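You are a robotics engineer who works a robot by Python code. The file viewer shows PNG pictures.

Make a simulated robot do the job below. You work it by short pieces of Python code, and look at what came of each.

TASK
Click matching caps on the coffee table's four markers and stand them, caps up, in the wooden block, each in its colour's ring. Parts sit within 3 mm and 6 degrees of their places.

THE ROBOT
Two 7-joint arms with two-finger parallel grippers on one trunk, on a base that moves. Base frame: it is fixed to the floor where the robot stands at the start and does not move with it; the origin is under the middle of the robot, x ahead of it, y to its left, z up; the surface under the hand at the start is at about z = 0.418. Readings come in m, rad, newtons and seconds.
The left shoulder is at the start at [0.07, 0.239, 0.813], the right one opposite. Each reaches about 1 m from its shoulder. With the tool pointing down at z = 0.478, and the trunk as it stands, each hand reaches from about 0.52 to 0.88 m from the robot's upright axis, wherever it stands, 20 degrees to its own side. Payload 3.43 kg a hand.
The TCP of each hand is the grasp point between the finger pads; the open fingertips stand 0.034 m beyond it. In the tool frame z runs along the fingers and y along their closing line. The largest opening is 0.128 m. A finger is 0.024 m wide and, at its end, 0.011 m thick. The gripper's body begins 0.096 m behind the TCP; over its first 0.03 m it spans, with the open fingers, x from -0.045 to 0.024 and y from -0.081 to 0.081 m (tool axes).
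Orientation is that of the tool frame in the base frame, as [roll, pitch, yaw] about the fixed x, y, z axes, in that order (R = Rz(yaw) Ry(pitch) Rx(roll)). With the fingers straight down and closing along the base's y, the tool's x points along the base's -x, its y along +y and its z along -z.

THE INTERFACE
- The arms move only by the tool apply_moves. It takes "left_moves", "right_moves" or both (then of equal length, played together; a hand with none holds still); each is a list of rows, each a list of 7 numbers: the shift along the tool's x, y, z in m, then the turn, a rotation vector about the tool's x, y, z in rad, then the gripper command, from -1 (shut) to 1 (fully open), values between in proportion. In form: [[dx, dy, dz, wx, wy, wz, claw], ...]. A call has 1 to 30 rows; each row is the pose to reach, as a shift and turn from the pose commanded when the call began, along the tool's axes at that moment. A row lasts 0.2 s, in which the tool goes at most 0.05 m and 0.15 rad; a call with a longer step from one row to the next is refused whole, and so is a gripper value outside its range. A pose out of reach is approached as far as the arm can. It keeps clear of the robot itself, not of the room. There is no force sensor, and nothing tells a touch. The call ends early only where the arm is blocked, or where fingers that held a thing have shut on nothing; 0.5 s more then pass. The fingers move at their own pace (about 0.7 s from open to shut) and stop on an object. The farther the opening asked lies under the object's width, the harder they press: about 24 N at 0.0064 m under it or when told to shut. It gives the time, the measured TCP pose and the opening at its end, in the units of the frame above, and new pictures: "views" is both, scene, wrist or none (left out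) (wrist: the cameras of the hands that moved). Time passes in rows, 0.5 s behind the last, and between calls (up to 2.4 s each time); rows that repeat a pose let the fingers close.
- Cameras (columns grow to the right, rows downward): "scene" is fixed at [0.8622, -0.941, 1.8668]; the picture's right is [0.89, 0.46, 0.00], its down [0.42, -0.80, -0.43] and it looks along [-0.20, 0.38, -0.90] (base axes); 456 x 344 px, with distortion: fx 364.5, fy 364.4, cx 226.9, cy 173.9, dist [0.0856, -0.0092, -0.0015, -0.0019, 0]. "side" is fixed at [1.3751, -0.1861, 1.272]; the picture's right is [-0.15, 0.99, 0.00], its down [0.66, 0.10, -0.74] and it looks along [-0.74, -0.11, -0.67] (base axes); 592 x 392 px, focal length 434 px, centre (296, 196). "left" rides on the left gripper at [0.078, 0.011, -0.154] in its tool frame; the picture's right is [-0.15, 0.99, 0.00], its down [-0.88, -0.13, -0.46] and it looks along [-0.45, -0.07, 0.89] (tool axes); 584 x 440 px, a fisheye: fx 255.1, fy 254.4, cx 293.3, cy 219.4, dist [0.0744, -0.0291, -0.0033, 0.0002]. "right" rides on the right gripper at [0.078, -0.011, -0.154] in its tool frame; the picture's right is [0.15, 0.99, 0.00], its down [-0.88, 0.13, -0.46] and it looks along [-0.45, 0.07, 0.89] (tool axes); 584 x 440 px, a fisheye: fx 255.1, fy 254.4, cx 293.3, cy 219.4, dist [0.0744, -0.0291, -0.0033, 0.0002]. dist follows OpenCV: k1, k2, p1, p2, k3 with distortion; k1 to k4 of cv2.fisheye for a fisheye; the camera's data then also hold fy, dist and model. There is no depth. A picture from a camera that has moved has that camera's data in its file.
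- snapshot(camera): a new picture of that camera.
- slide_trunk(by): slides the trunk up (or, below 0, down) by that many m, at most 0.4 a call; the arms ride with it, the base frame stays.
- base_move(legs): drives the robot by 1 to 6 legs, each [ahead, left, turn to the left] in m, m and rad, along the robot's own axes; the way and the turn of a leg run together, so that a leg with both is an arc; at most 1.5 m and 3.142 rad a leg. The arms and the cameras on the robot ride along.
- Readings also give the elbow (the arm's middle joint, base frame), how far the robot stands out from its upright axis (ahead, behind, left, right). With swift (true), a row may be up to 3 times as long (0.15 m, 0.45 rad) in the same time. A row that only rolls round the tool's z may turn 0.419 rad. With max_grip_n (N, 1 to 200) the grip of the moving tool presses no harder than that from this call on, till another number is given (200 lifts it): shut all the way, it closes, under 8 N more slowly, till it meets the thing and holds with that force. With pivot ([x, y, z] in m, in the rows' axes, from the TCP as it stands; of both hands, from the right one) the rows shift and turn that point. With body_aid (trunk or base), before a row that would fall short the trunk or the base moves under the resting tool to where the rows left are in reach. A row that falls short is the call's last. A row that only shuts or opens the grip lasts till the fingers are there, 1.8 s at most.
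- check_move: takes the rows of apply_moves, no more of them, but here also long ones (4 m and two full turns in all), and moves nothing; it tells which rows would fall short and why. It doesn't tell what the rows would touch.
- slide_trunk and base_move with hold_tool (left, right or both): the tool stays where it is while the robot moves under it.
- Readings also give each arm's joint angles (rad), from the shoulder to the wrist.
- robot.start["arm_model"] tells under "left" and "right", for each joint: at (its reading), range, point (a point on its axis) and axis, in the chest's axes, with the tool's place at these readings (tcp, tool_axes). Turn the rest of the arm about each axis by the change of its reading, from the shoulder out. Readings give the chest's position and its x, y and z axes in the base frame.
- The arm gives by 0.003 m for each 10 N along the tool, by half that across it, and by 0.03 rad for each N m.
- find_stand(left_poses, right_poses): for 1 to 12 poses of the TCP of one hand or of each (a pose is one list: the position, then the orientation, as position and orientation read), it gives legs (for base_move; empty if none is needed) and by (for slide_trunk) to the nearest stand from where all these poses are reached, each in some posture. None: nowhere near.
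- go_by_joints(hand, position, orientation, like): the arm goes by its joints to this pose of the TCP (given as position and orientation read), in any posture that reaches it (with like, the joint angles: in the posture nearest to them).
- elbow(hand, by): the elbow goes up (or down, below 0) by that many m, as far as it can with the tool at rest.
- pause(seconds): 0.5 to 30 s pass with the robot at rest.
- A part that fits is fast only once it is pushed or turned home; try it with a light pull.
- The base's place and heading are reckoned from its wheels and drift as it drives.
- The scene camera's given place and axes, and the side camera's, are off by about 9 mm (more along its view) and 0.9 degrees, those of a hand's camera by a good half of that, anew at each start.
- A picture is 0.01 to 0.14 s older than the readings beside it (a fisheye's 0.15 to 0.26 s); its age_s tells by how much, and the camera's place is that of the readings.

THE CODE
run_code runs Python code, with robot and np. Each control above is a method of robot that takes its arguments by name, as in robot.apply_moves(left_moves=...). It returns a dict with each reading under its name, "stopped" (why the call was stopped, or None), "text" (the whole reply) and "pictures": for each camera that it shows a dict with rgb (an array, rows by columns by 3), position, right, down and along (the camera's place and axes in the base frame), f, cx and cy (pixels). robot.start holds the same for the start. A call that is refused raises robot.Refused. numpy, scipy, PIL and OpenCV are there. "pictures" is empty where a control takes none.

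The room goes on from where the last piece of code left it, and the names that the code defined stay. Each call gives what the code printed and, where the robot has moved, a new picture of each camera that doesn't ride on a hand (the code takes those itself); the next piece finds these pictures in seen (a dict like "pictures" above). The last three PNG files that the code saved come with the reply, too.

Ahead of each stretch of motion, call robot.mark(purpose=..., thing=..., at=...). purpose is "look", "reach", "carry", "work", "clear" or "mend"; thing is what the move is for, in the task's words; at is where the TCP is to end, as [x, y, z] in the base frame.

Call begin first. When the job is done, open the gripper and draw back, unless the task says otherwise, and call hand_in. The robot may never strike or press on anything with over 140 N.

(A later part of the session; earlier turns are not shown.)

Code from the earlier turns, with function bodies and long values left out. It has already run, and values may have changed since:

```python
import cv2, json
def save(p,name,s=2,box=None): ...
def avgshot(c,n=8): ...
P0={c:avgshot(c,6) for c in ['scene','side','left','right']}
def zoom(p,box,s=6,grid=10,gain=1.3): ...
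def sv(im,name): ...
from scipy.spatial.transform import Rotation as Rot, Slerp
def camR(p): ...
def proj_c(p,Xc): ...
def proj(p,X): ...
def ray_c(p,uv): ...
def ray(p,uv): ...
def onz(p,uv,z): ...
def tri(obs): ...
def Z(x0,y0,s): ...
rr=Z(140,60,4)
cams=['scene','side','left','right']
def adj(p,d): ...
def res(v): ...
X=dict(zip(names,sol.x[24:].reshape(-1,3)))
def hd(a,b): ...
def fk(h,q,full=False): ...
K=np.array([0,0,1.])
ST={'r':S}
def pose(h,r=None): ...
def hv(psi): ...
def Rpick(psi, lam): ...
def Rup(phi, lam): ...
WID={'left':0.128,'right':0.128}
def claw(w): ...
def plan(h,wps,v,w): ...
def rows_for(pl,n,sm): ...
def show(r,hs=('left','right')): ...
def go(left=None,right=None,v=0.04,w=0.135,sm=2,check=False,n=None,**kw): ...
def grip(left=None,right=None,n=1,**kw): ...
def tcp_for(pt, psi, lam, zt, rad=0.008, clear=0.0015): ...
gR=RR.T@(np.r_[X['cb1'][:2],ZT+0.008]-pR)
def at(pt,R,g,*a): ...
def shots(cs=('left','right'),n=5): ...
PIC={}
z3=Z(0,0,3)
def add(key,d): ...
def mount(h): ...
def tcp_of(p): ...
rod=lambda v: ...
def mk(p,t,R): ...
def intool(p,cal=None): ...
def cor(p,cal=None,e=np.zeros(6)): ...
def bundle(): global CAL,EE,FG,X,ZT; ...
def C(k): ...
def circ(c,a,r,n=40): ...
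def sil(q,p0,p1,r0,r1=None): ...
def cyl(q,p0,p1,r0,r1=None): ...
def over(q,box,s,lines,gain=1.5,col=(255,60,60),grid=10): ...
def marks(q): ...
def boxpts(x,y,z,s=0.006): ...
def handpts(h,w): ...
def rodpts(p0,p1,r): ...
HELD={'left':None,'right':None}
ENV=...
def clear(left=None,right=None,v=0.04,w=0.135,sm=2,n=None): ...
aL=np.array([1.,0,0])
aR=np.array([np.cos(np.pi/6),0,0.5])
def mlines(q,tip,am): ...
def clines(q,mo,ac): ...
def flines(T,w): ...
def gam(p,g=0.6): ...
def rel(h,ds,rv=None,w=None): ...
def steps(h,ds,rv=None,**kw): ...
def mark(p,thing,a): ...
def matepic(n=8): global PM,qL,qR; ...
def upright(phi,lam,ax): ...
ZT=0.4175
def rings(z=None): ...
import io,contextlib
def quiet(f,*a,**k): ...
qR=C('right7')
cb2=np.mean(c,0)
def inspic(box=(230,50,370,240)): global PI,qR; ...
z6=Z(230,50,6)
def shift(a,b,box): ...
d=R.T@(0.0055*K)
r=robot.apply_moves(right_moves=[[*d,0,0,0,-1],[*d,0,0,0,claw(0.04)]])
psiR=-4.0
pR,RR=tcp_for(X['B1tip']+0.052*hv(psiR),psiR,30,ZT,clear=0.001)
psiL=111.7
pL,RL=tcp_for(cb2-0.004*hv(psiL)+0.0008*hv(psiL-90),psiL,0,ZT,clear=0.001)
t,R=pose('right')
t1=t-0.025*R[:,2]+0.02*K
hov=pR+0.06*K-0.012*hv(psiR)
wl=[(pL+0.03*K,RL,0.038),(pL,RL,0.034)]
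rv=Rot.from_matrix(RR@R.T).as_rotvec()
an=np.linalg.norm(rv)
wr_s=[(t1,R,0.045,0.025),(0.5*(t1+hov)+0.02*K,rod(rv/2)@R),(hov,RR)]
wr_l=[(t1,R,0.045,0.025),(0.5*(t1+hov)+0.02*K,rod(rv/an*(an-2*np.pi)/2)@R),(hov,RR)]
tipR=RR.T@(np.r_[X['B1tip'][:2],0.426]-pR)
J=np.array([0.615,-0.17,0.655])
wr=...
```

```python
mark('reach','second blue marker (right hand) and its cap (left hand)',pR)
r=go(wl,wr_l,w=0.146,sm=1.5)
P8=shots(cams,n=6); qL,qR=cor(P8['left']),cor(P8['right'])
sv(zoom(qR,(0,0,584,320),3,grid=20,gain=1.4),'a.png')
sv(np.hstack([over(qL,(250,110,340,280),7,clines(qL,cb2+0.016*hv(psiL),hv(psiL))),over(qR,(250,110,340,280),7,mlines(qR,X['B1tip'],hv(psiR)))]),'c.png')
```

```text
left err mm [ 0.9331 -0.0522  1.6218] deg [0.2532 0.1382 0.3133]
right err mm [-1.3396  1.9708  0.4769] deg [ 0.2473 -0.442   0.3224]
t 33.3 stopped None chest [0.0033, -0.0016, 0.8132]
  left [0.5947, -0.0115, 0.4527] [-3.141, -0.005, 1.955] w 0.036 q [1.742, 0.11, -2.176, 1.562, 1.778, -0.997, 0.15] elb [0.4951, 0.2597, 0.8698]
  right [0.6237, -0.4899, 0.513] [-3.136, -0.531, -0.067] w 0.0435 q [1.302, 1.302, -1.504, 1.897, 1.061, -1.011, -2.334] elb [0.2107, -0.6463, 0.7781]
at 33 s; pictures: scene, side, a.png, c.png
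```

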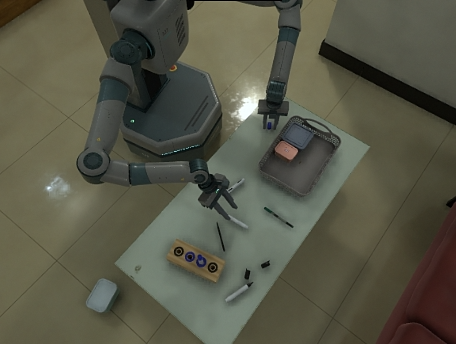

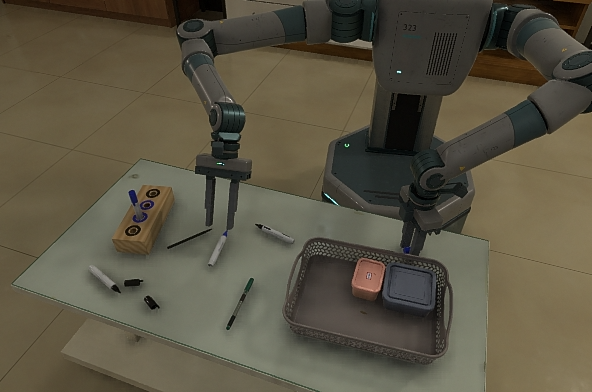

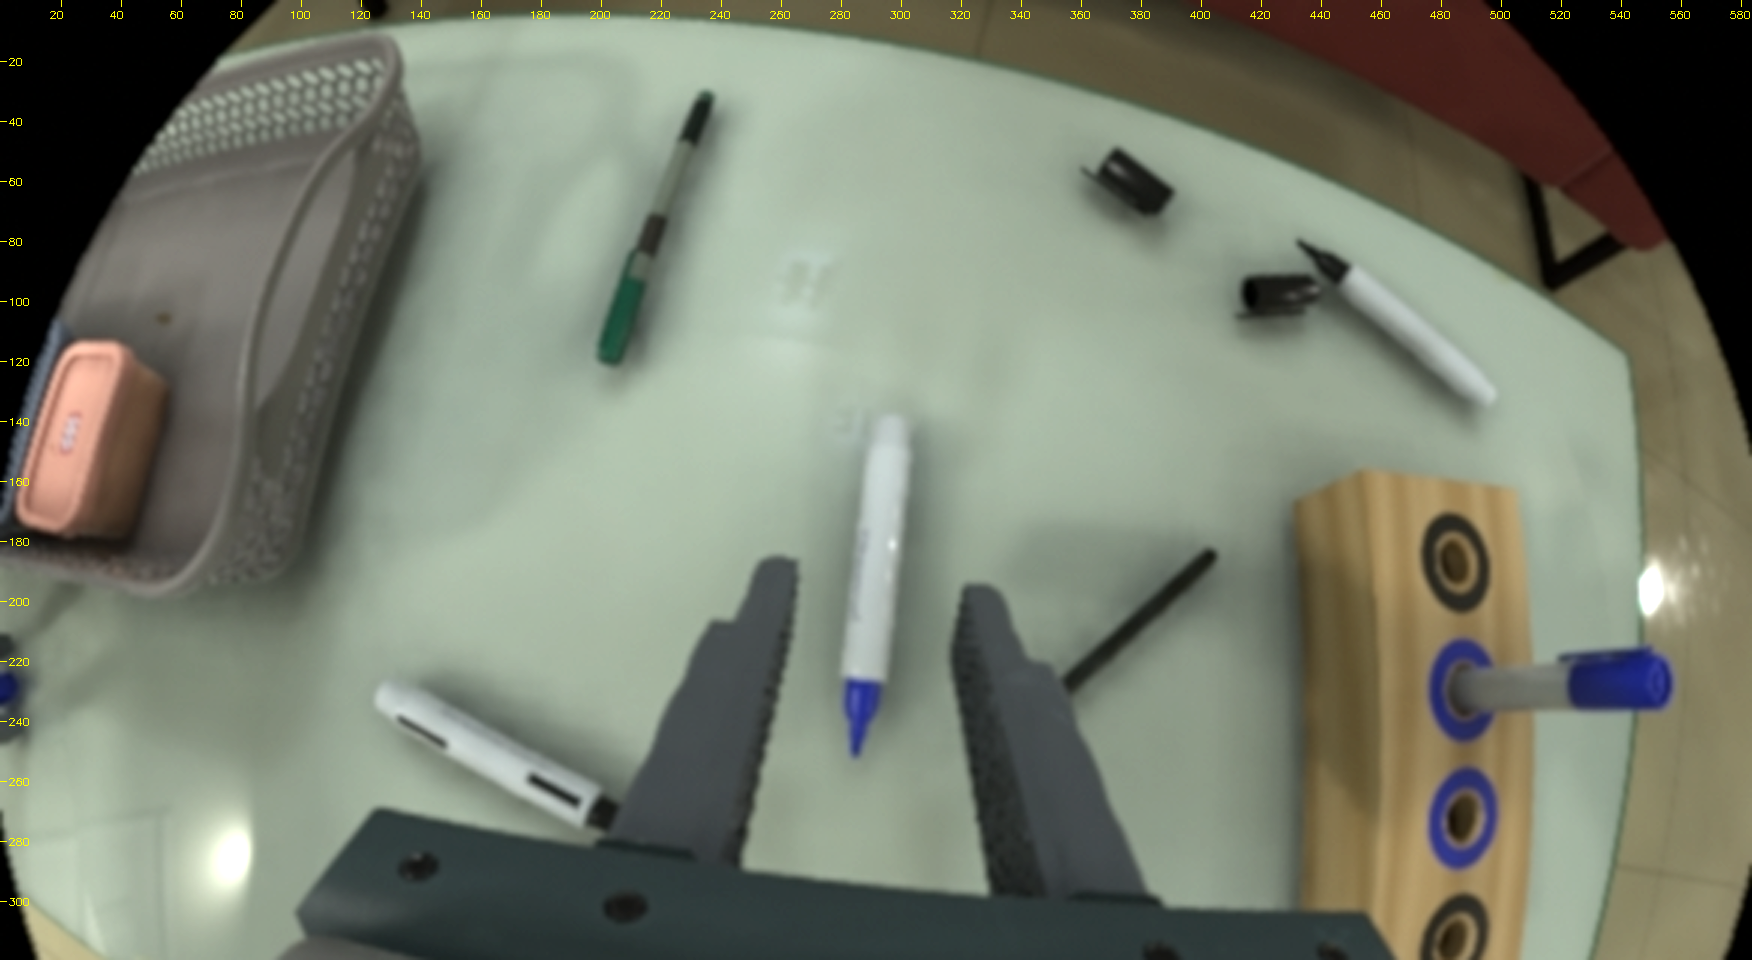

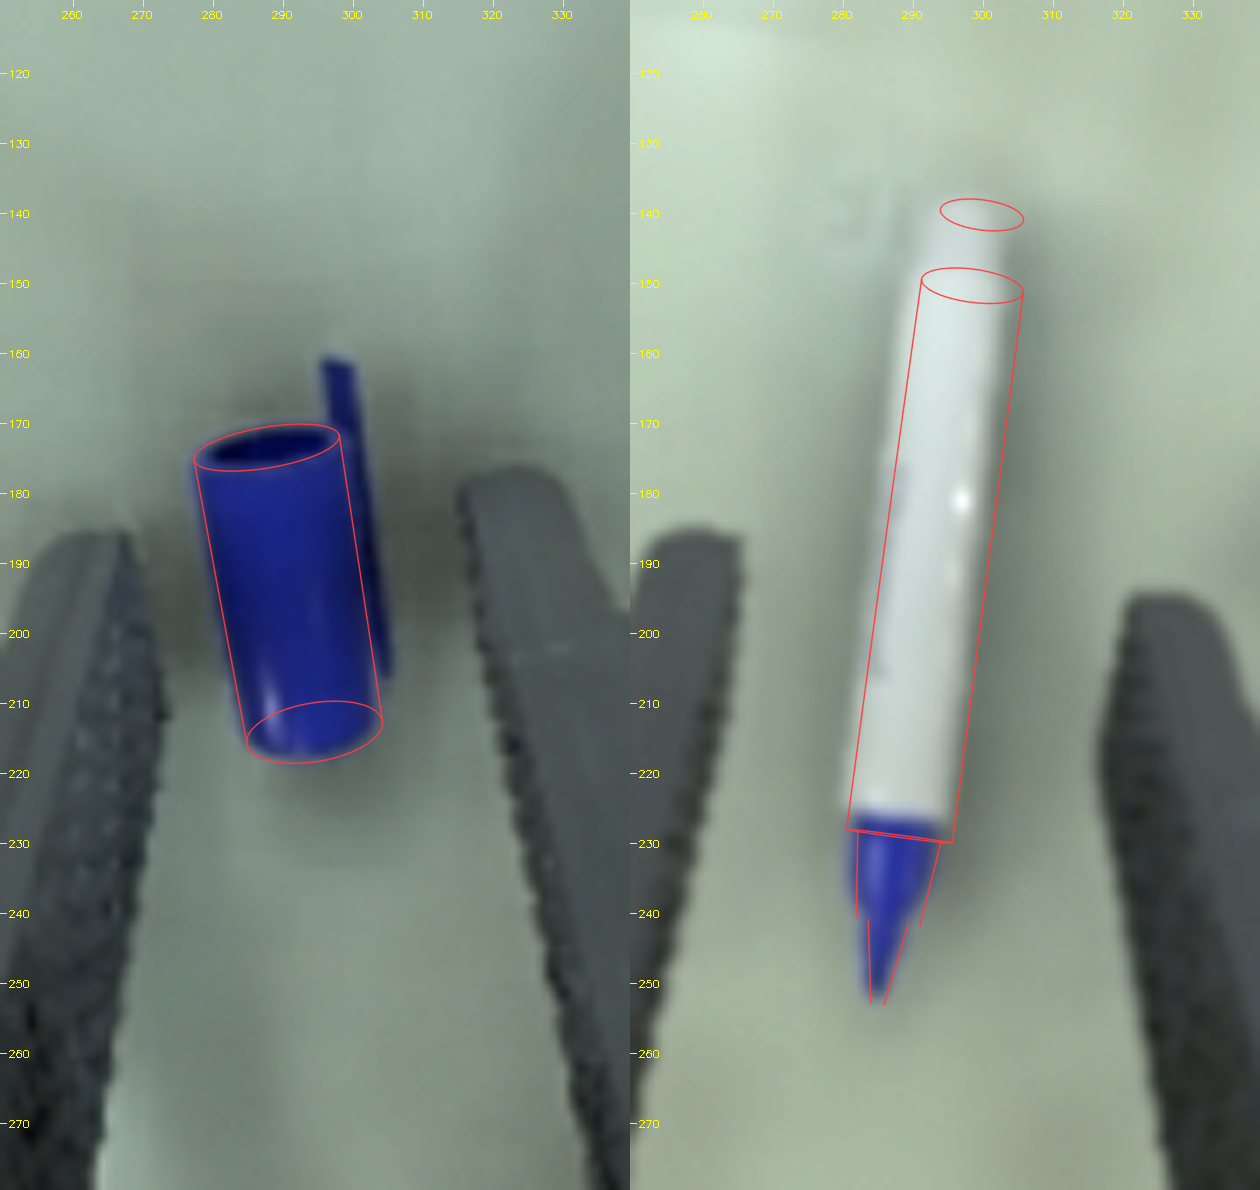

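```python
PIC['right8']=P8['right']
a1,a2,a3=[onz(qR,u,0.4255) for u in[(284.8,252.3),(287.6,226.2),(297.3,140)]]; print(a1,a2,a3,hd(a1,a3),hd(a2,a3))
psiR=float(hd(a1,a3)[0]); B1tip=a1
pR,RR=tcp_for(a2+0.025*hv(psiR),psiR,30,ZT,clear=0.0008)
mark('reach','second blue marker (right hand) and its cap (left hand)',pR)
r=go(None,[(pR+0.03*K,RR,0.038),(pR,RR,0.034)],v=0.02)
Pa=shots(n=3)
r=grip(left=0,right=0)
P9=shots(n=5)
sv(np.hstack([zoom(P9['left'],(250,110,340,280),6,gain=1.6),zoom(Pa['right'],(250,110,340,280),6,gain=1.6),zoom(P9['right'],(250,110,340,280),6,gain=1.6)]),'c.png')
```

```text
[ 0.5965 -0.4898  0.4255] [ 0.624  -0.4911  0.4255] [ 0.7192 -0.4958  0.4255] (np.float64(-2.8), np.float64(0.1228)) (np.float64(-2.8), np.float64(0.0953))
right err mm [ 0.6713 -1.5346  0.2769] deg [ 0.0253 -0.0817 -0.1624]
t 34.8 stopped None chest [0.0032, -0.0016, 0.8132]
  right [0.6389, -0.4933, 0.4526] [-3.141, -0.525, -0.052] w 0.036 q [1.211, 1.243, -1.531, 1.792, 1.0, -0.901, -2.339] elb [0.2271, -0.635, 0.7546]
t 35.4 stopped None chest [0.0036, -0.002, 0.8127]
  left [0.5948, -0.0112, 0.4527] [-3.141, -0.003, 1.955] w 0.0177 q [1.742, 0.11, -2.176, 1.56, 1.777, -0.997, 0.148] elb [0.4968, 0.2581, 0.8671]
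  right [0.6394, -0.4928, 0.4527] [3.14, -0.523, -0.046] w 0.0148 q [1.213, 1.239, -1.531, 1.789, 1.004, -0.904, -2.342] elb [0.23, -0.6349, 0.7543]
at 35 s; pictures: scene, side, c.png
```

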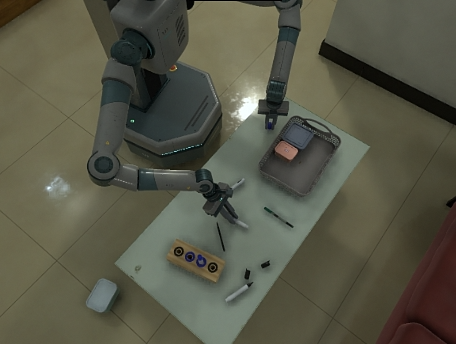

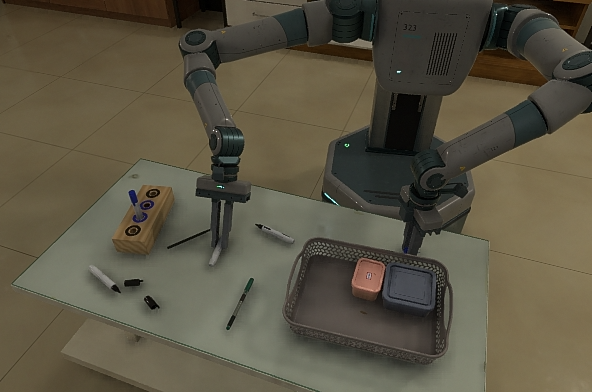

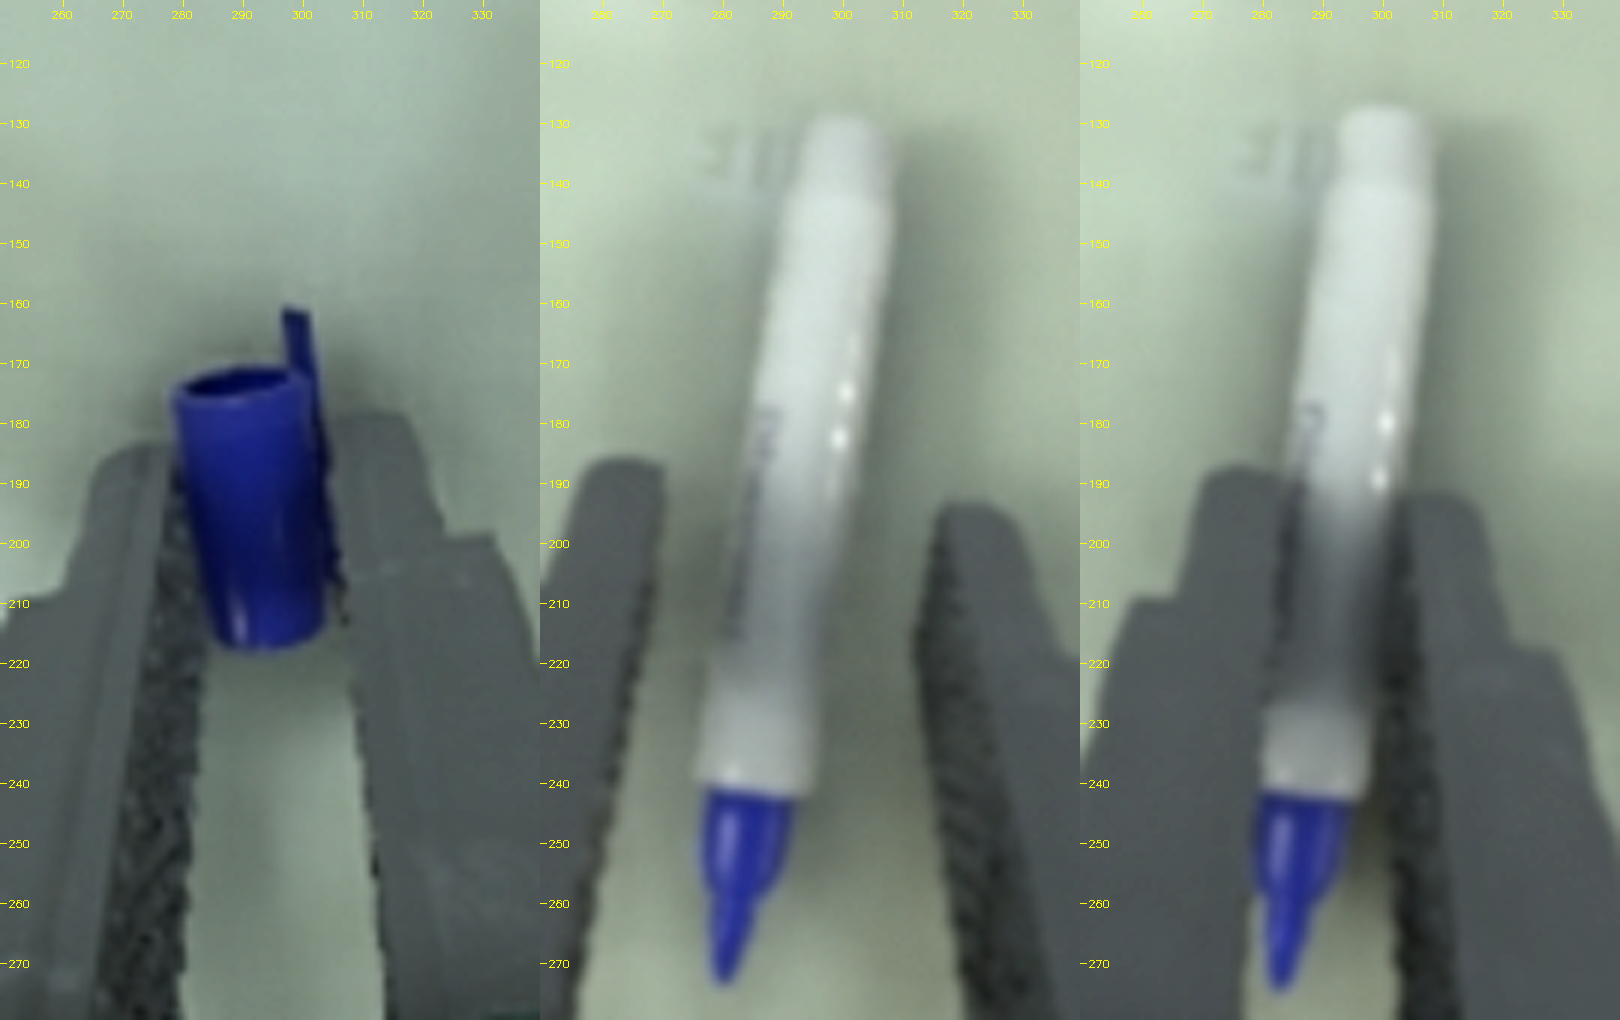

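```python
def inhand(p,uv,z=0.426):
    q=cor(p); t,R=q['T']; return R.T@(onz(q,uv,z)-t)
mouthL=inhand(P9['left'],(289.1,173.6)); tipR=inhand(P9['right'],(282.9,274.5)); print(mouthL,tipR)
def heldm(tip,a): return np.vstack([rodpts(tip,tip+.025*a,.002),rodpts(tip+.02*a,tip+.124*a,.008)])
HELD['right']=heldm(tipR,aR); HELD['left']=rodpts(mouthL,mouthL-.034*aL,.008)
J=np.array([0.615,-0.17,0.66]); FL,FR=-55,35
tl,Rl=pose('left'); tr_,Rr=pose('right')
wr=[(tr_+0.07*K,Rr),at(J,Rup(FR,30),tipR)]
wl=[(tl+0.07*K,Rl),at(J+0.035*K-0.02*hv(FL),Rup(FL,0),mouthL),at(J+0.007*K,Rup(FL,0),mouthL,None,0.02)]
def safe_go(wl,wr,minc=0.004,skip=2,**kw):
    kk={k:v for k,v in kw.items() if k in('v','w','sm','n')}
    s=io.StringIO()
    with contextlib.redirect_stdout(s): go(wl,wr,check=True,**kk)
    print(s.getvalue().strip()); o=clear(wl,wr,**kk)
    assert 'every row is in reach' in s.getvalue() and all(min(x[skip:])>minc for x in o.values()),'not run'
    return go(wl,wr,**kw)
mark('carry','second blue marker and its cap, to join them',wl[-1][0])
r=safe_go(wl,wr)
P10=shots(cams,n=10); qL,qR=cor(P10['left']),cor(P10['right'])
sv(np.hstack([zoom(gam(qL),(230,0,330,230),5,gain=1.3),zoom(gam(qR),(240,90,340,320),5,gain=1.3)]),'c.png')
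sv(np.hstack([zoom(gam(qL),(260,115,315,195),13,gain=1.3),zoom(gam(qR),(255,225,310,305),13,gain=1.3)]),'a.png')
```

```text
[ 0.0198 -0.0003  0.0267] [-0.0506  0.0002  0.0029]
24 rows: every row is in reach
left-table [8, 29, 56, 75, 86, 96, 106, 117, 128, 139, 151, 163, 176, 188, 201, 209, 205, 200, 197, 193, 187, 176, 168, 165]
left-basket [36, 36, 39, 43, 44, 48, 56, 65, 73, 81, 91, 102, 114, 124, 135, 147, 159, 172, 184, 179, 171, 160, 152, 149]
right-table [10, 40, 65, 72, 74, 75, 76, 77, 78, 79, 80, 81, 82, 84, 86, 88, 91, 94, 98, 102, 107, 113, 117, 119]
right-basket [135, 149, 161, 156, 142, 126, 110, 97, 85, 75, 68, 61, 52, 42, 29, 18, 16, 20, 25, 31, 36, 43, 48, 50]
hands [332, 331, 327, 320, 317, 311, 304, 300, 279, 252, 225, 200, 177, 156, 136, 119, 100, 84, 73, 62, 47, 26, 12, 9]
left err mm [-1.6305  1.5169 -3.284 ] deg [-0.0537 -0.1509 -0.3477]
right err mm [ 1.5284 -0.1767 -1.7981] deg [ 0.0365  0.1786 -0.2462]
t 40.6 stopped None chest [0.0043, -0.001, 0.8133]
  left [0.5983, -0.1464, 0.6835] [0.621, 1.568, -0.345] w 0.0175 q [1.114, 0.412, -1.398, 2.065, -0.145, -0.635, 1.274] elb [0.4352, 0.3825, 0.6402]
  right [0.5939, -0.1863, 0.6158] [3.137, 1.045, -2.539] w 0.0148 q [0.962, 1.066, -1.08, 2.347, 0.656, -0.88, 0.787] elb [0.2691, -0.5982, 0.6916]
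at 41 s; pictures: scene, side, c.png, a.png
```

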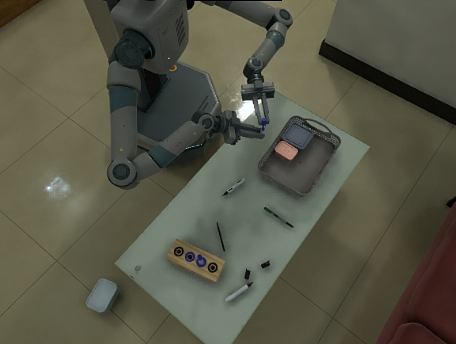

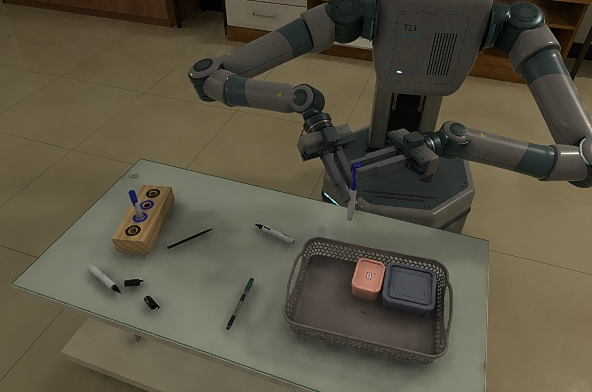

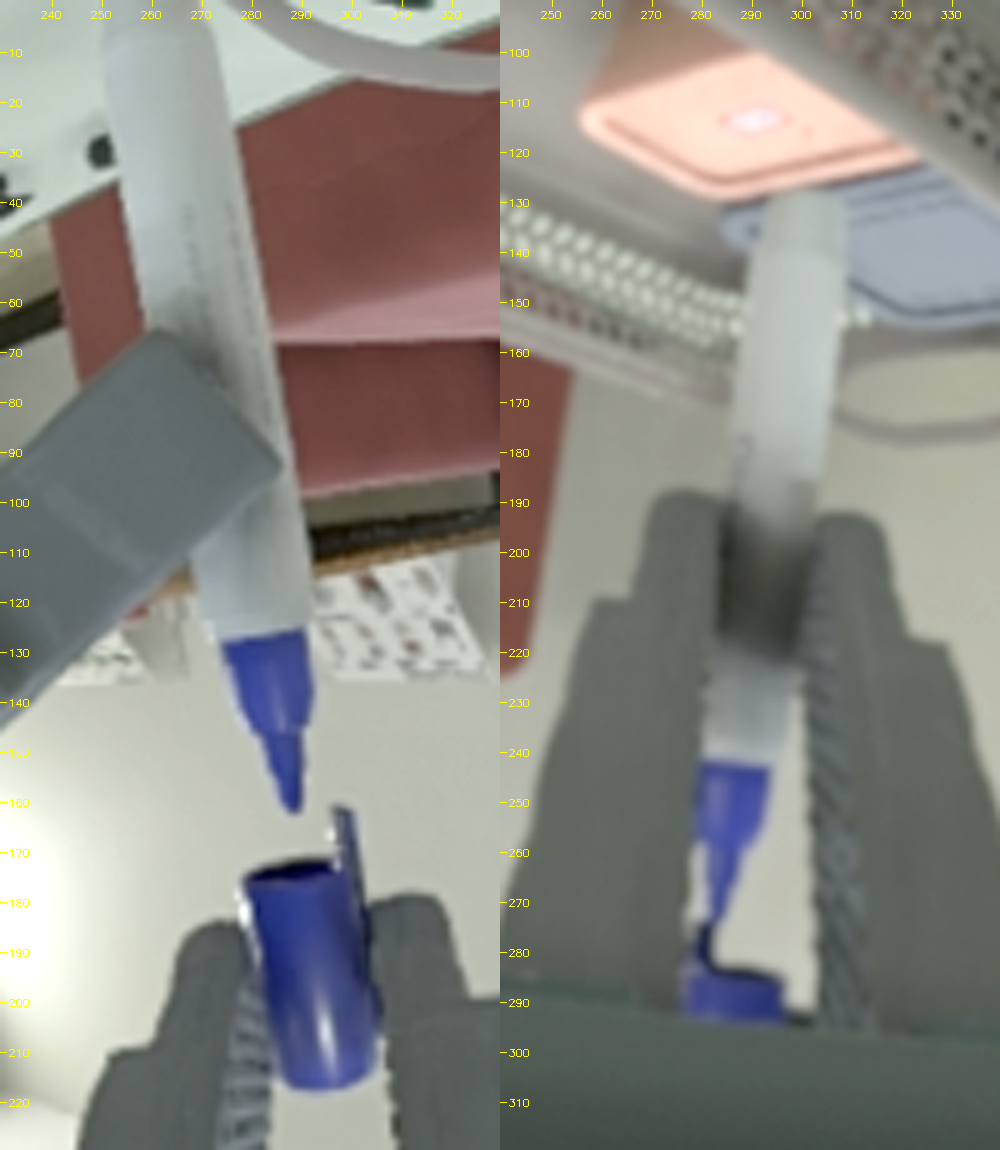

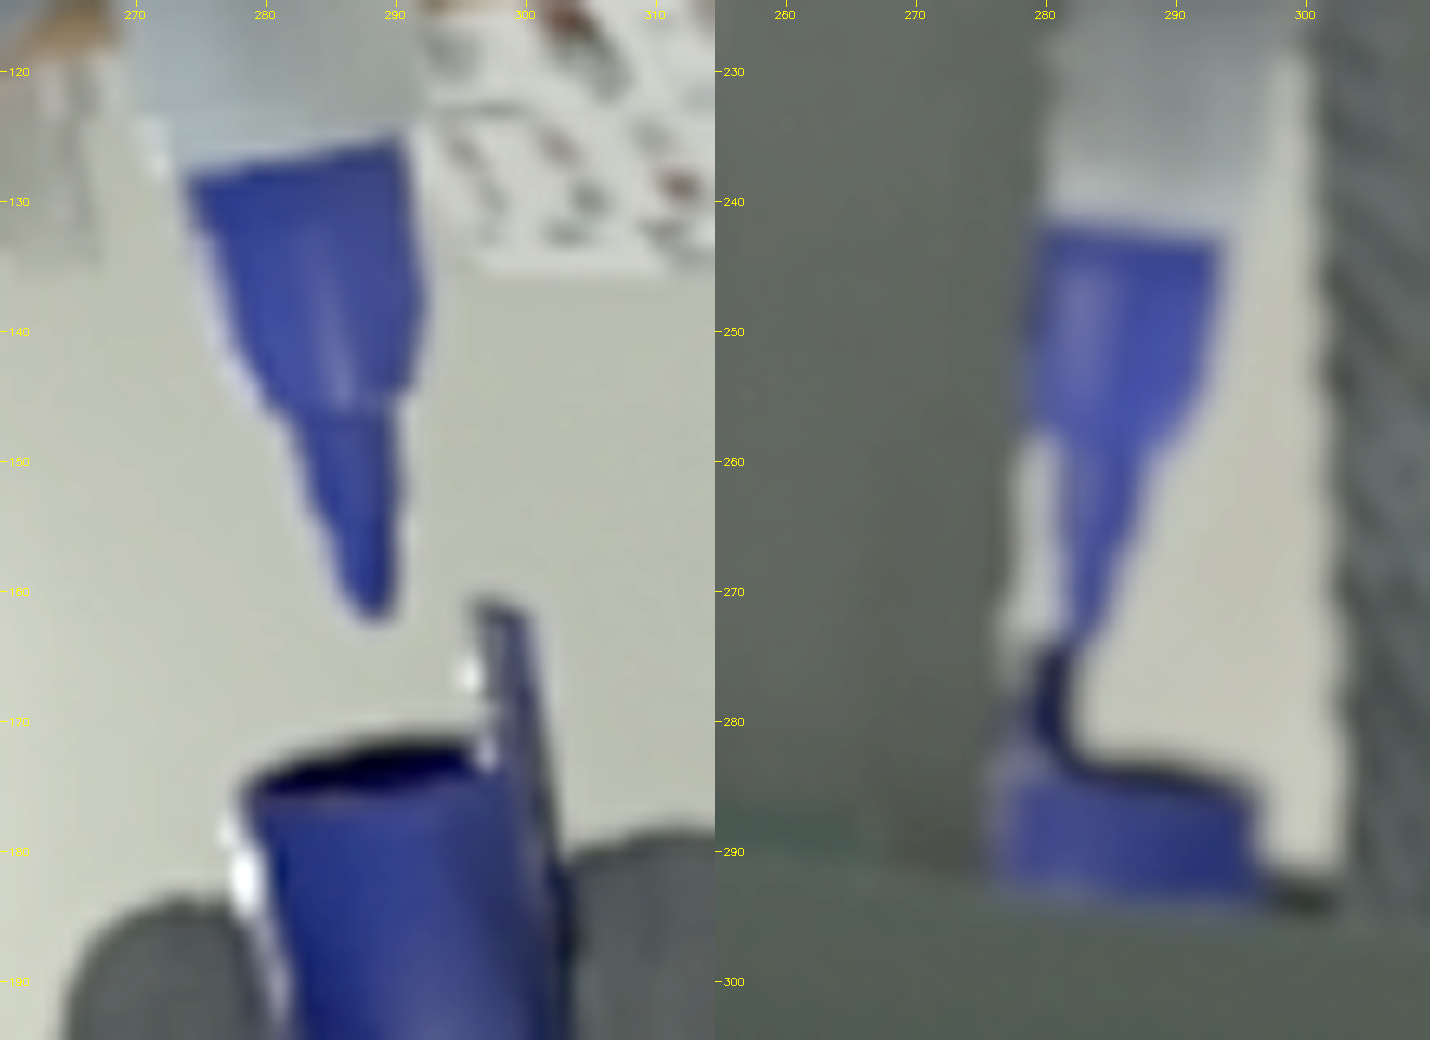

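```python
zl=Z(260,115,13); zr=Z(200,225,13)
def T2(a,b):
    p=tri([(qL,a),(qR,b)]); print('  res',proj(qL,p)[0]-a,proj(qR,p)[0]-b); return p
tip=T2(zl(376,626),(282.9,274.5)); sh=T2(zl(294,156),zr(1132,226)); tp=T2((261.5,8.5),(299.1,142)); mo=T2((288.8,173.6),(286.5,284.3))
am=(tp-tip)/np.linalg.norm(tp-tip); tL,RL_=qL['T']; tR,RR_=qR['T']; ac=RL_@aL
print('tip',tip,'neck len',np.linalg.norm(sh-tip),np.linalg.norm(tp-tip),'am',am,(sh-tip)/np.linalg.norm(sh-tip),'ac',ac,'mo-tip',(mo-tip)*1000)
print(RL_.T@(mo-tL),RR_.T@(tip-tR))
def mlines(q,tip,am): return cyl(q,tip+.027*am,tip+.112*am,.0081)+sil(q,tip+.0165*am,tip+.027*am,.0058,.0062)+sil(q,tip,tip+.0125*am,.001,.003)+[circ(tip+.124*am,am,.0066)]
def clines(q,mo,ac): return cyl(q,mo,mo-.032*ac,.0079)
sv(np.hstack([over(gam(qL),(230,0,330,230),5,mlines(qL,tip,am)+clines(qL,mo,ac),gain=1.3),over(gam(qR),(240,90,340,320),5,mlines(qR,tip,am)+clines(qR,mo,ac),gain=1.3)]),'c.png')
```

```text
res [-0.018   1.0863] [-0.1402 -0.9715]
  res [0.1407 1.1186] [ 0.0111 -0.9807]
  res [0.3249 0.4974] [ 0.2264 -0.4307]
  res [-0.0784  1.3168] [-0.2258 -1.1654]
tip [ 0.6148 -0.1709  0.6577] neck len 0.0267238180025917 0.1109325671457256 am [ 0.0035  0.0037 -1.    ] [ 0.006  -0.0026 -1.    ] ac [ 0.003  -0.0015 -1.    ] mo-tip [-2.8805  2.528   7.3827]
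[ 0.0192 -0.0007  0.0255] [-0.0488 -0.0001  0.0019]
at 41 s; pictures: c.png
```

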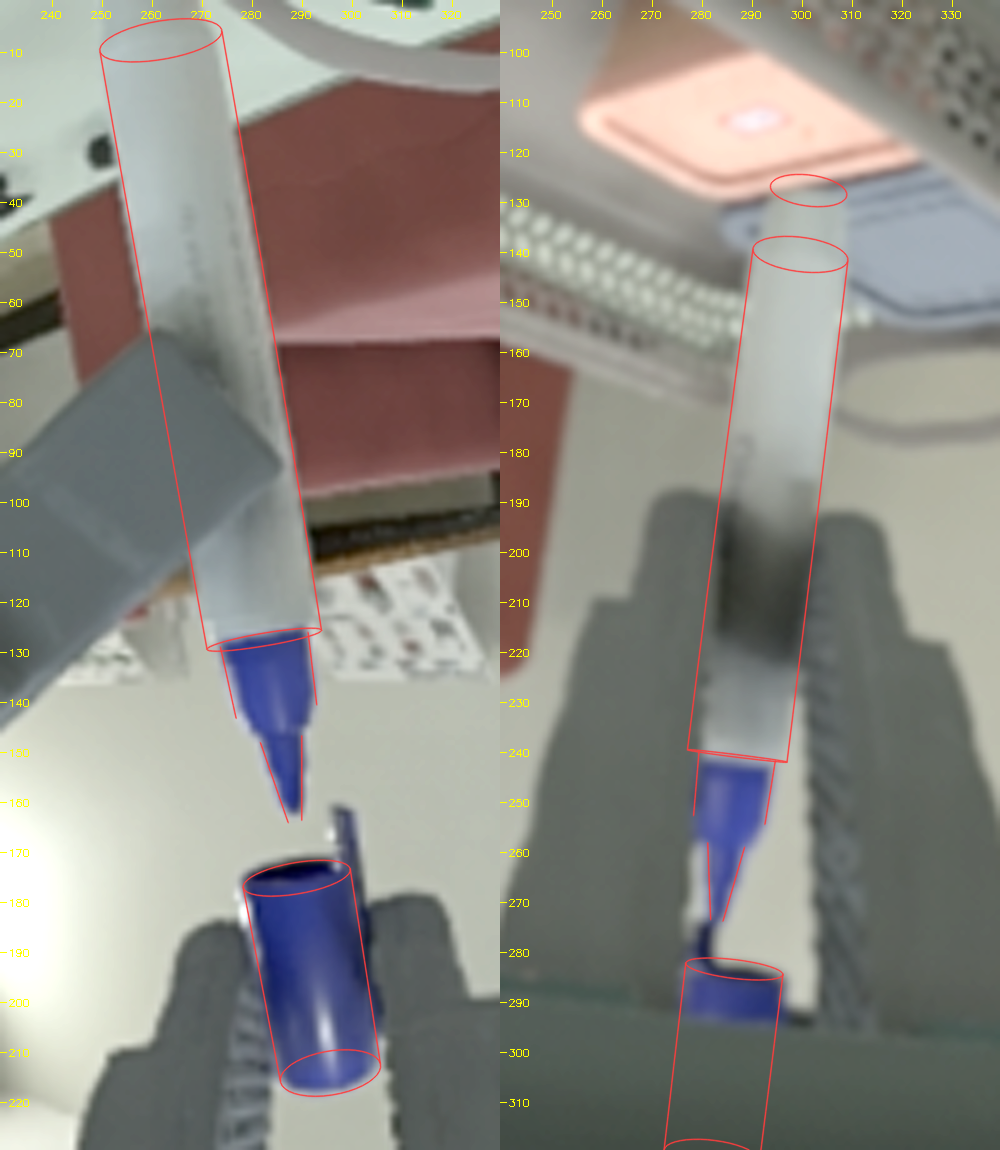

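```python
axR=RR_.T@am; tipR=RR_.T@(tip-tR)
d=np.array([0.0029,-0.0025,0])
mark('work','second blue cap onto its marker',pose('left')[0]+d-0.018*K)
r=steps('left',[0.7*d-0.003*K,d-0.008*K,d-0.013*K,d-0.018*K])
def matepic2(n=8):
    global qL,qR,PM
    PM=shots(n=n); qL,qR=cor(PM['left']),cor(PM['right'])
    sv(np.hstack([zoom(gam(qL),(262,140,317,220),13,gain=1.3),zoom(gam(qR),(260,220,315,300),13,gain=1.3)]),'a.png')
matepic2()
```

```text
left moved [  3.4  -4.3 -17.9] rot [ 0.0579  0.1619 -0.0573] w 0.0175
right moved [ 0.1  0.2 -0.1] rot [ 0.0414 -0.1107  0.0077] w 0.0148
t 41.9 None
at 42 s; pictures: scene, side, a.png
```

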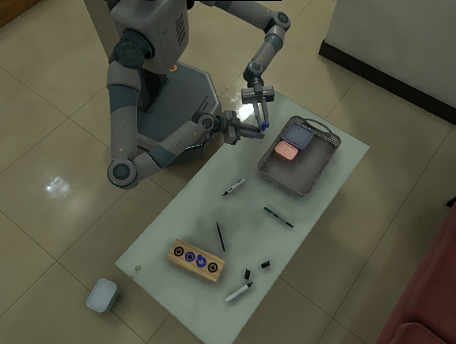

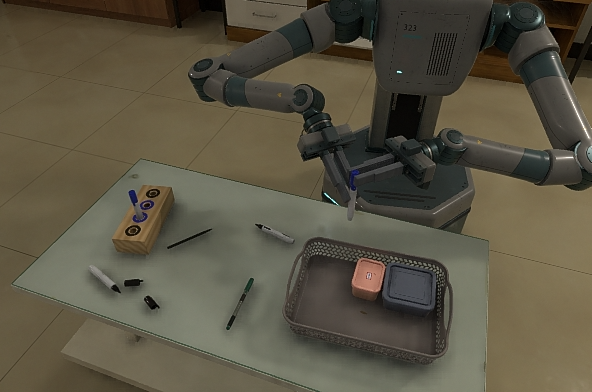

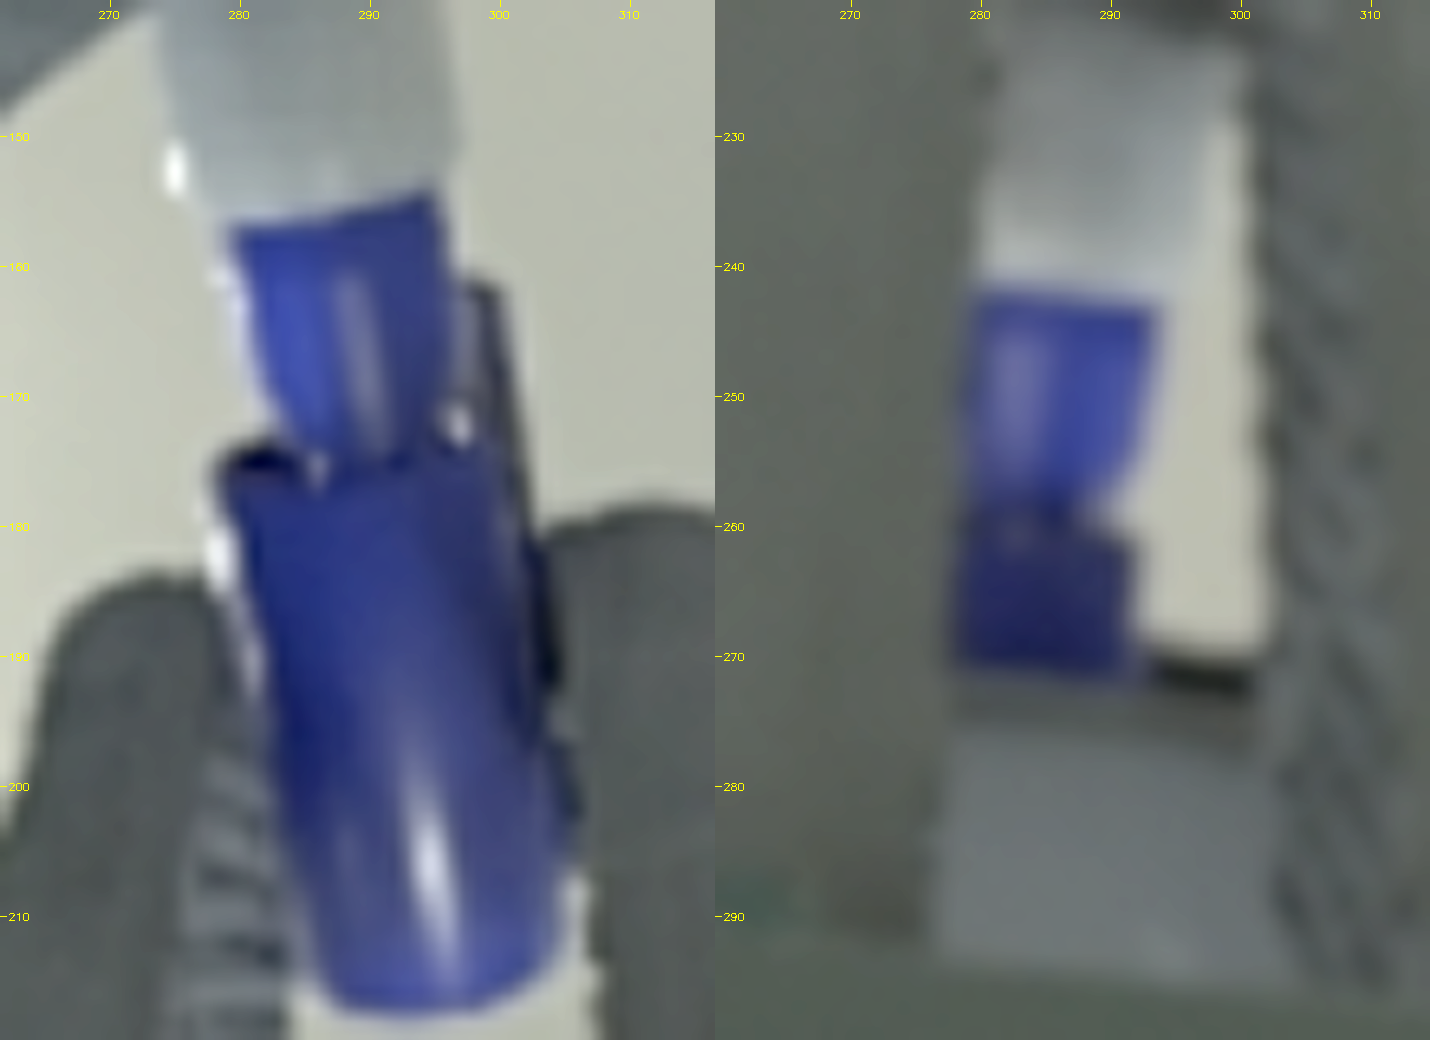

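```python
d=0.0015*hv(FR+90)+0.0007*hv(FL+90)
mark('work','press the second blue cap home',pose('left')[0]+d-0.019*K)
r=steps('left',[d-0.002*K,d-0.006*K,d-0.010*K,d-0.014*K,d-0.0185*K,d-0.0225*K])
matepic2(); PMb=PM
```

```text
left moved [  0.    1.  -17.8] rot [-0.4304 -0.3756  0.    ] w 0.0175
right moved [-0.1  0.5 -3.5] rot [-0.4168  0.3385  0.0299] w 0.0148
t 43.5 None
at 43 s; pictures: scene, side, a.png
```

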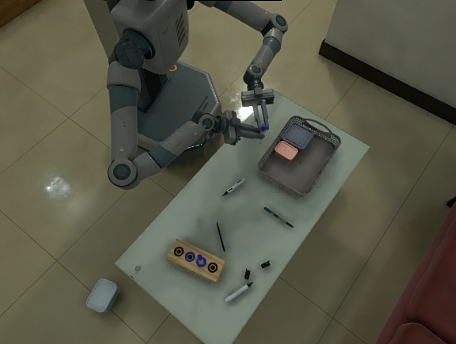

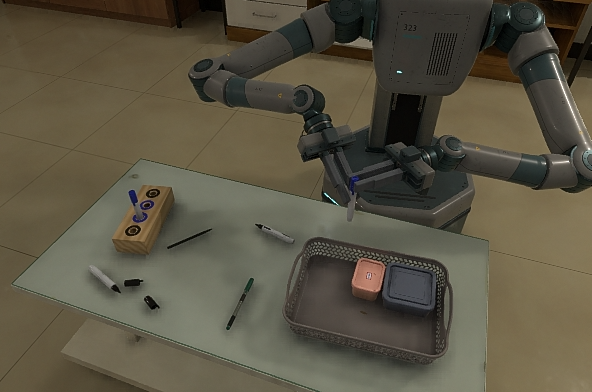

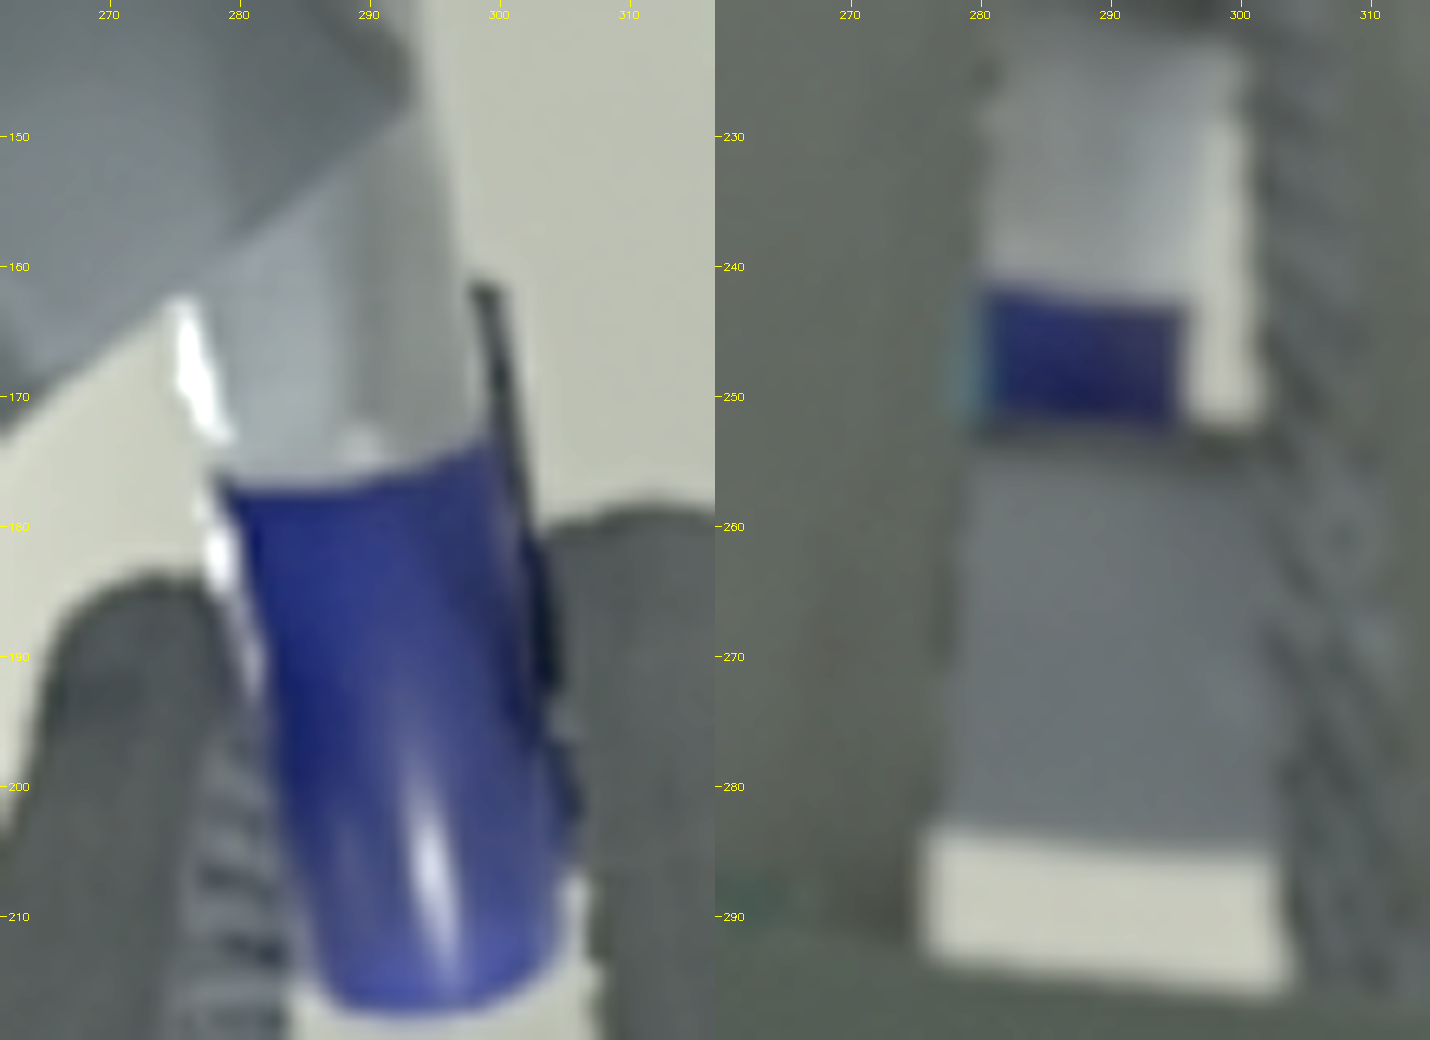

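```python
mark('work','light pull on the second blue cap',pose('left')[0]+0.005*K)
r=steps('left',[0.005*K,0.0102*K])
matepic2()
```

```text
left moved [0.2 0.7 4.6] rot [0.5596 0.2773 0.2872] w 0.0175
right moved [-1.4 -1.4  6.3] rot [ 0.281  -0.5027  0.0729] w 0.0148
t 44.2 None
at 44 s; pictures: scene, side, a.png
```

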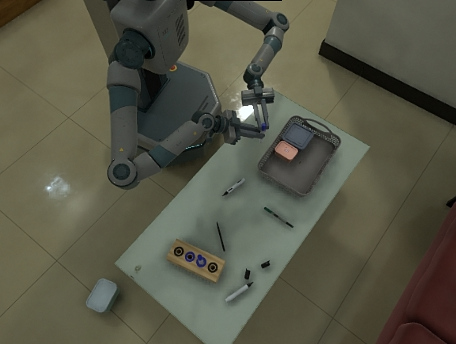

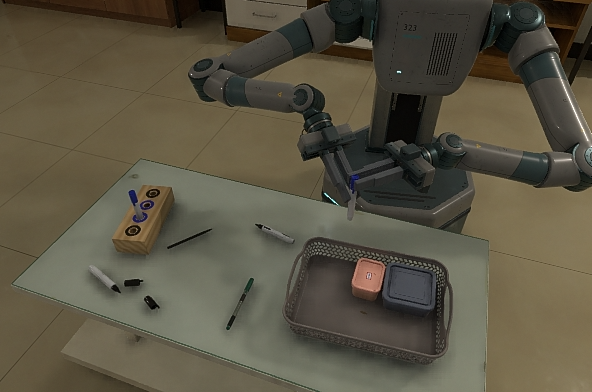

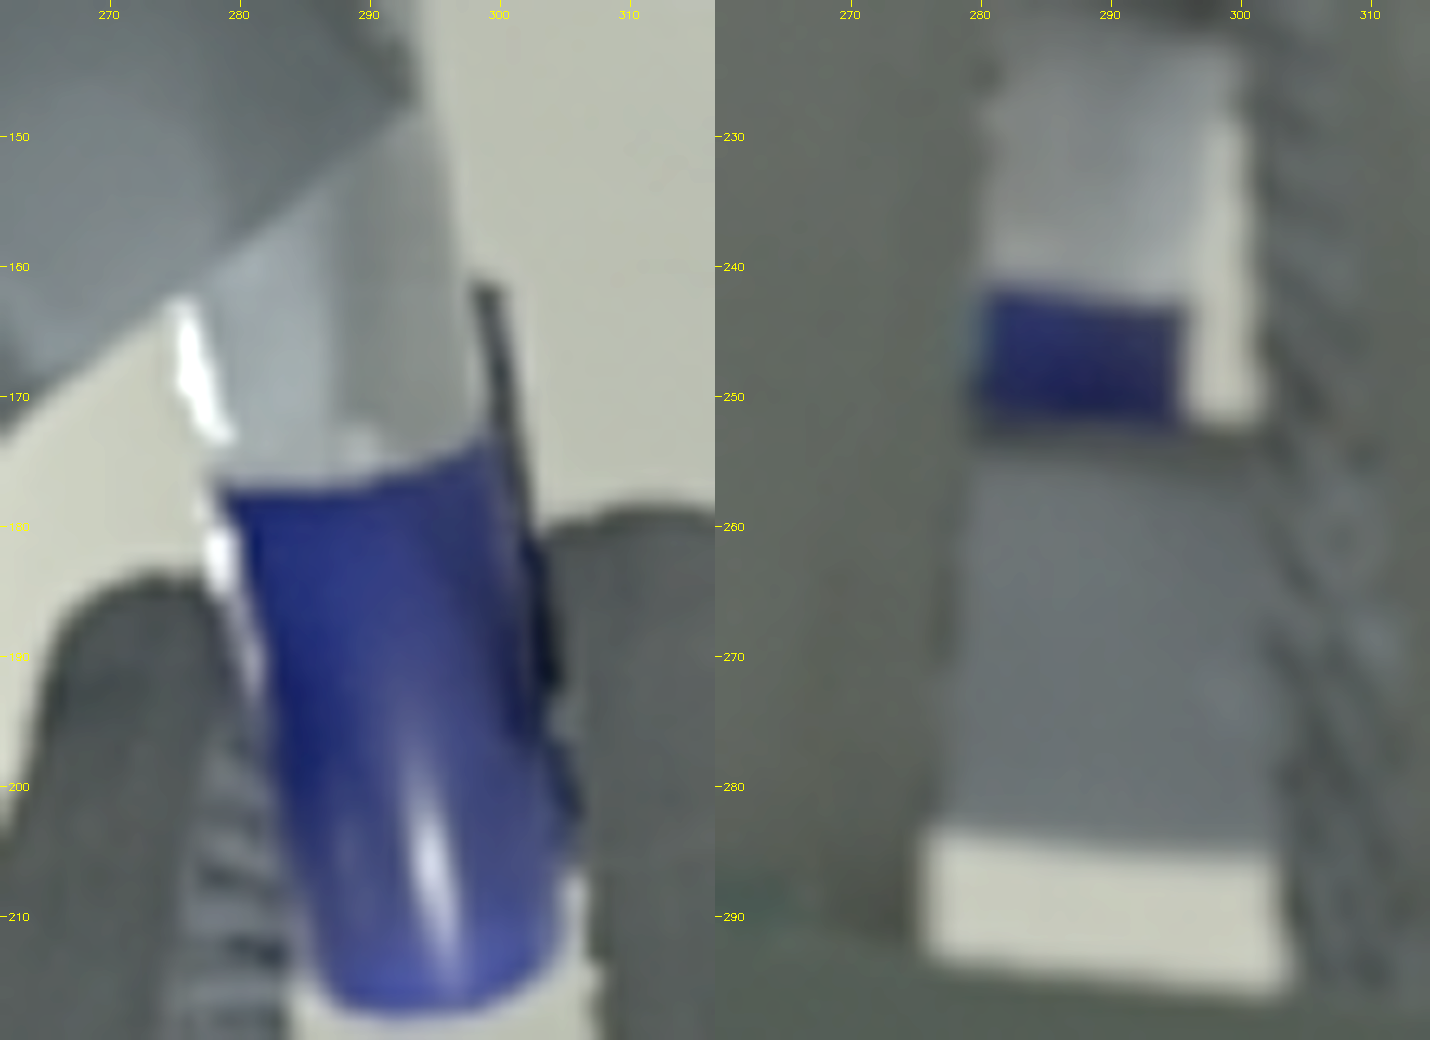

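```python
mark('clear','let go of the second blue cap (left hand)',pose('left')[0])
r=grip(left=0.045)
P11=shots(n=8); qL,qR=cor(P11['left']),cor(P11['right']); tR,RR_=qR['T']; tip=tR+RR_@tipR; am=RR_@axR
sv(np.hstack([over(gam(qL),(230,10,330,240),5,mlines(qL,tip,am),gain=1.3),over(gam(qR),(240,80,340,310),5,mlines(qR,tip,am),gain=1.3)]),'c.png')
q=C('right8')
K2tip=onz(q,z3(1298,240),.4255); K2tail=onz(q,z3(1490,398),.4255); print(K2tip,K2tail,hd(K2tip,K2tail))
ck2=onz(q,z3(1135,182),.4255); ck1=onz(q,z3(1280,292),.4255); print(ck2,hd(onz(q,z3(1162,203),.4255),onz(q,z3(1108,161),.4255)),ck1,hd(onz(q,z3(1312,290),.4255),onz(q,z3(1250,294),.4255)))
def e7(p,R): return [float(x) for x in np.r_[p,Rot.from_matrix(R).as_euler('xyz')]]
LP=[tcp_for(K2tip+0.056*hv(-119),-119,0,ZT),tcp_for(ck1,105,0,ZT)]
RP=[tcp_for(ck2,49,35,ZT),tcp_for(X['K1tip']+0.052*hv(68),68,30,ZT),at(X['h4']+0.075*K,Rup(70,35),gR),at(X['h1']+0.035*K,Rup(45,30),gR)]
print(robot.find_stand(left_poses=[e7(*x) for x in LP],right_poses=[e7(*x) for x in RP])['text'])
wrist=lambda p,R:p-0.236*R[:,2]
print([wrist(*x) for x in LP+RP])
# obstacles on the floor and the lower shelf
print('shelf',tri([(C('left0'),(378,137)),(C('right0'),rr(1348,516))]),tri([(C('left0'),(81,143)),(C('right0'),rr(245,82))]))
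sv(np.hstack([zoom(P0['right'],(140,20,210,85),7),zoom(P0['left'],(30,100,100,165),7),zoom(P0['scene'],(70,262,140,327),7)]),'a.png')
```

```text
t 44.8 stopped None chest [0.0042, -0.001, 0.8135]
  left [0.6011, -0.1492, 0.6531] [2.426, 1.564, 1.462] w 0.0456 q [1.049, 0.407, -1.398, 2.026, -0.208, -0.597, 1.272] elb [0.4256, 0.3788, 0.6164]
  right [0.5928, -0.1862, 0.6159] [3.138, 1.048, -2.538] w 0.0148 q [0.962, 1.066, -1.082, 2.346, 0.656, -0.878, 0.785] elb [0.2692, -0.5994, 0.6915]
[ 0.8362 -0.6758  0.4255] [ 0.7797 -0.7886  0.4255] (np.float64(-116.6), np.float64(0.1261))
[ 0.8468 -0.5945  0.4255] (np.float64(53.1), np.float64(0.0301)) [ 0.8041 -0.6616  0.4255] (np.float64(107.3), np.float64(0.0355))
legs: None
by: None
[array([ 0.809 , -0.7247,  0.6876]), array([ 0.8041, -0.6617,  0.6876]), array([ 0.7501, -0.7057,  0.6456]), array([ 0.5341, -0.4929,  0.6574]), array([ 0.5977, -0.9192,  0.6896]), array([ 0.3641, -0.882 ,  0.6297])]
shelf [0.5172 0.1872 0.0964] [ 0.319  -0.863   0.0806]
at 45 s; pictures: scene, side, c.png, a.png
```

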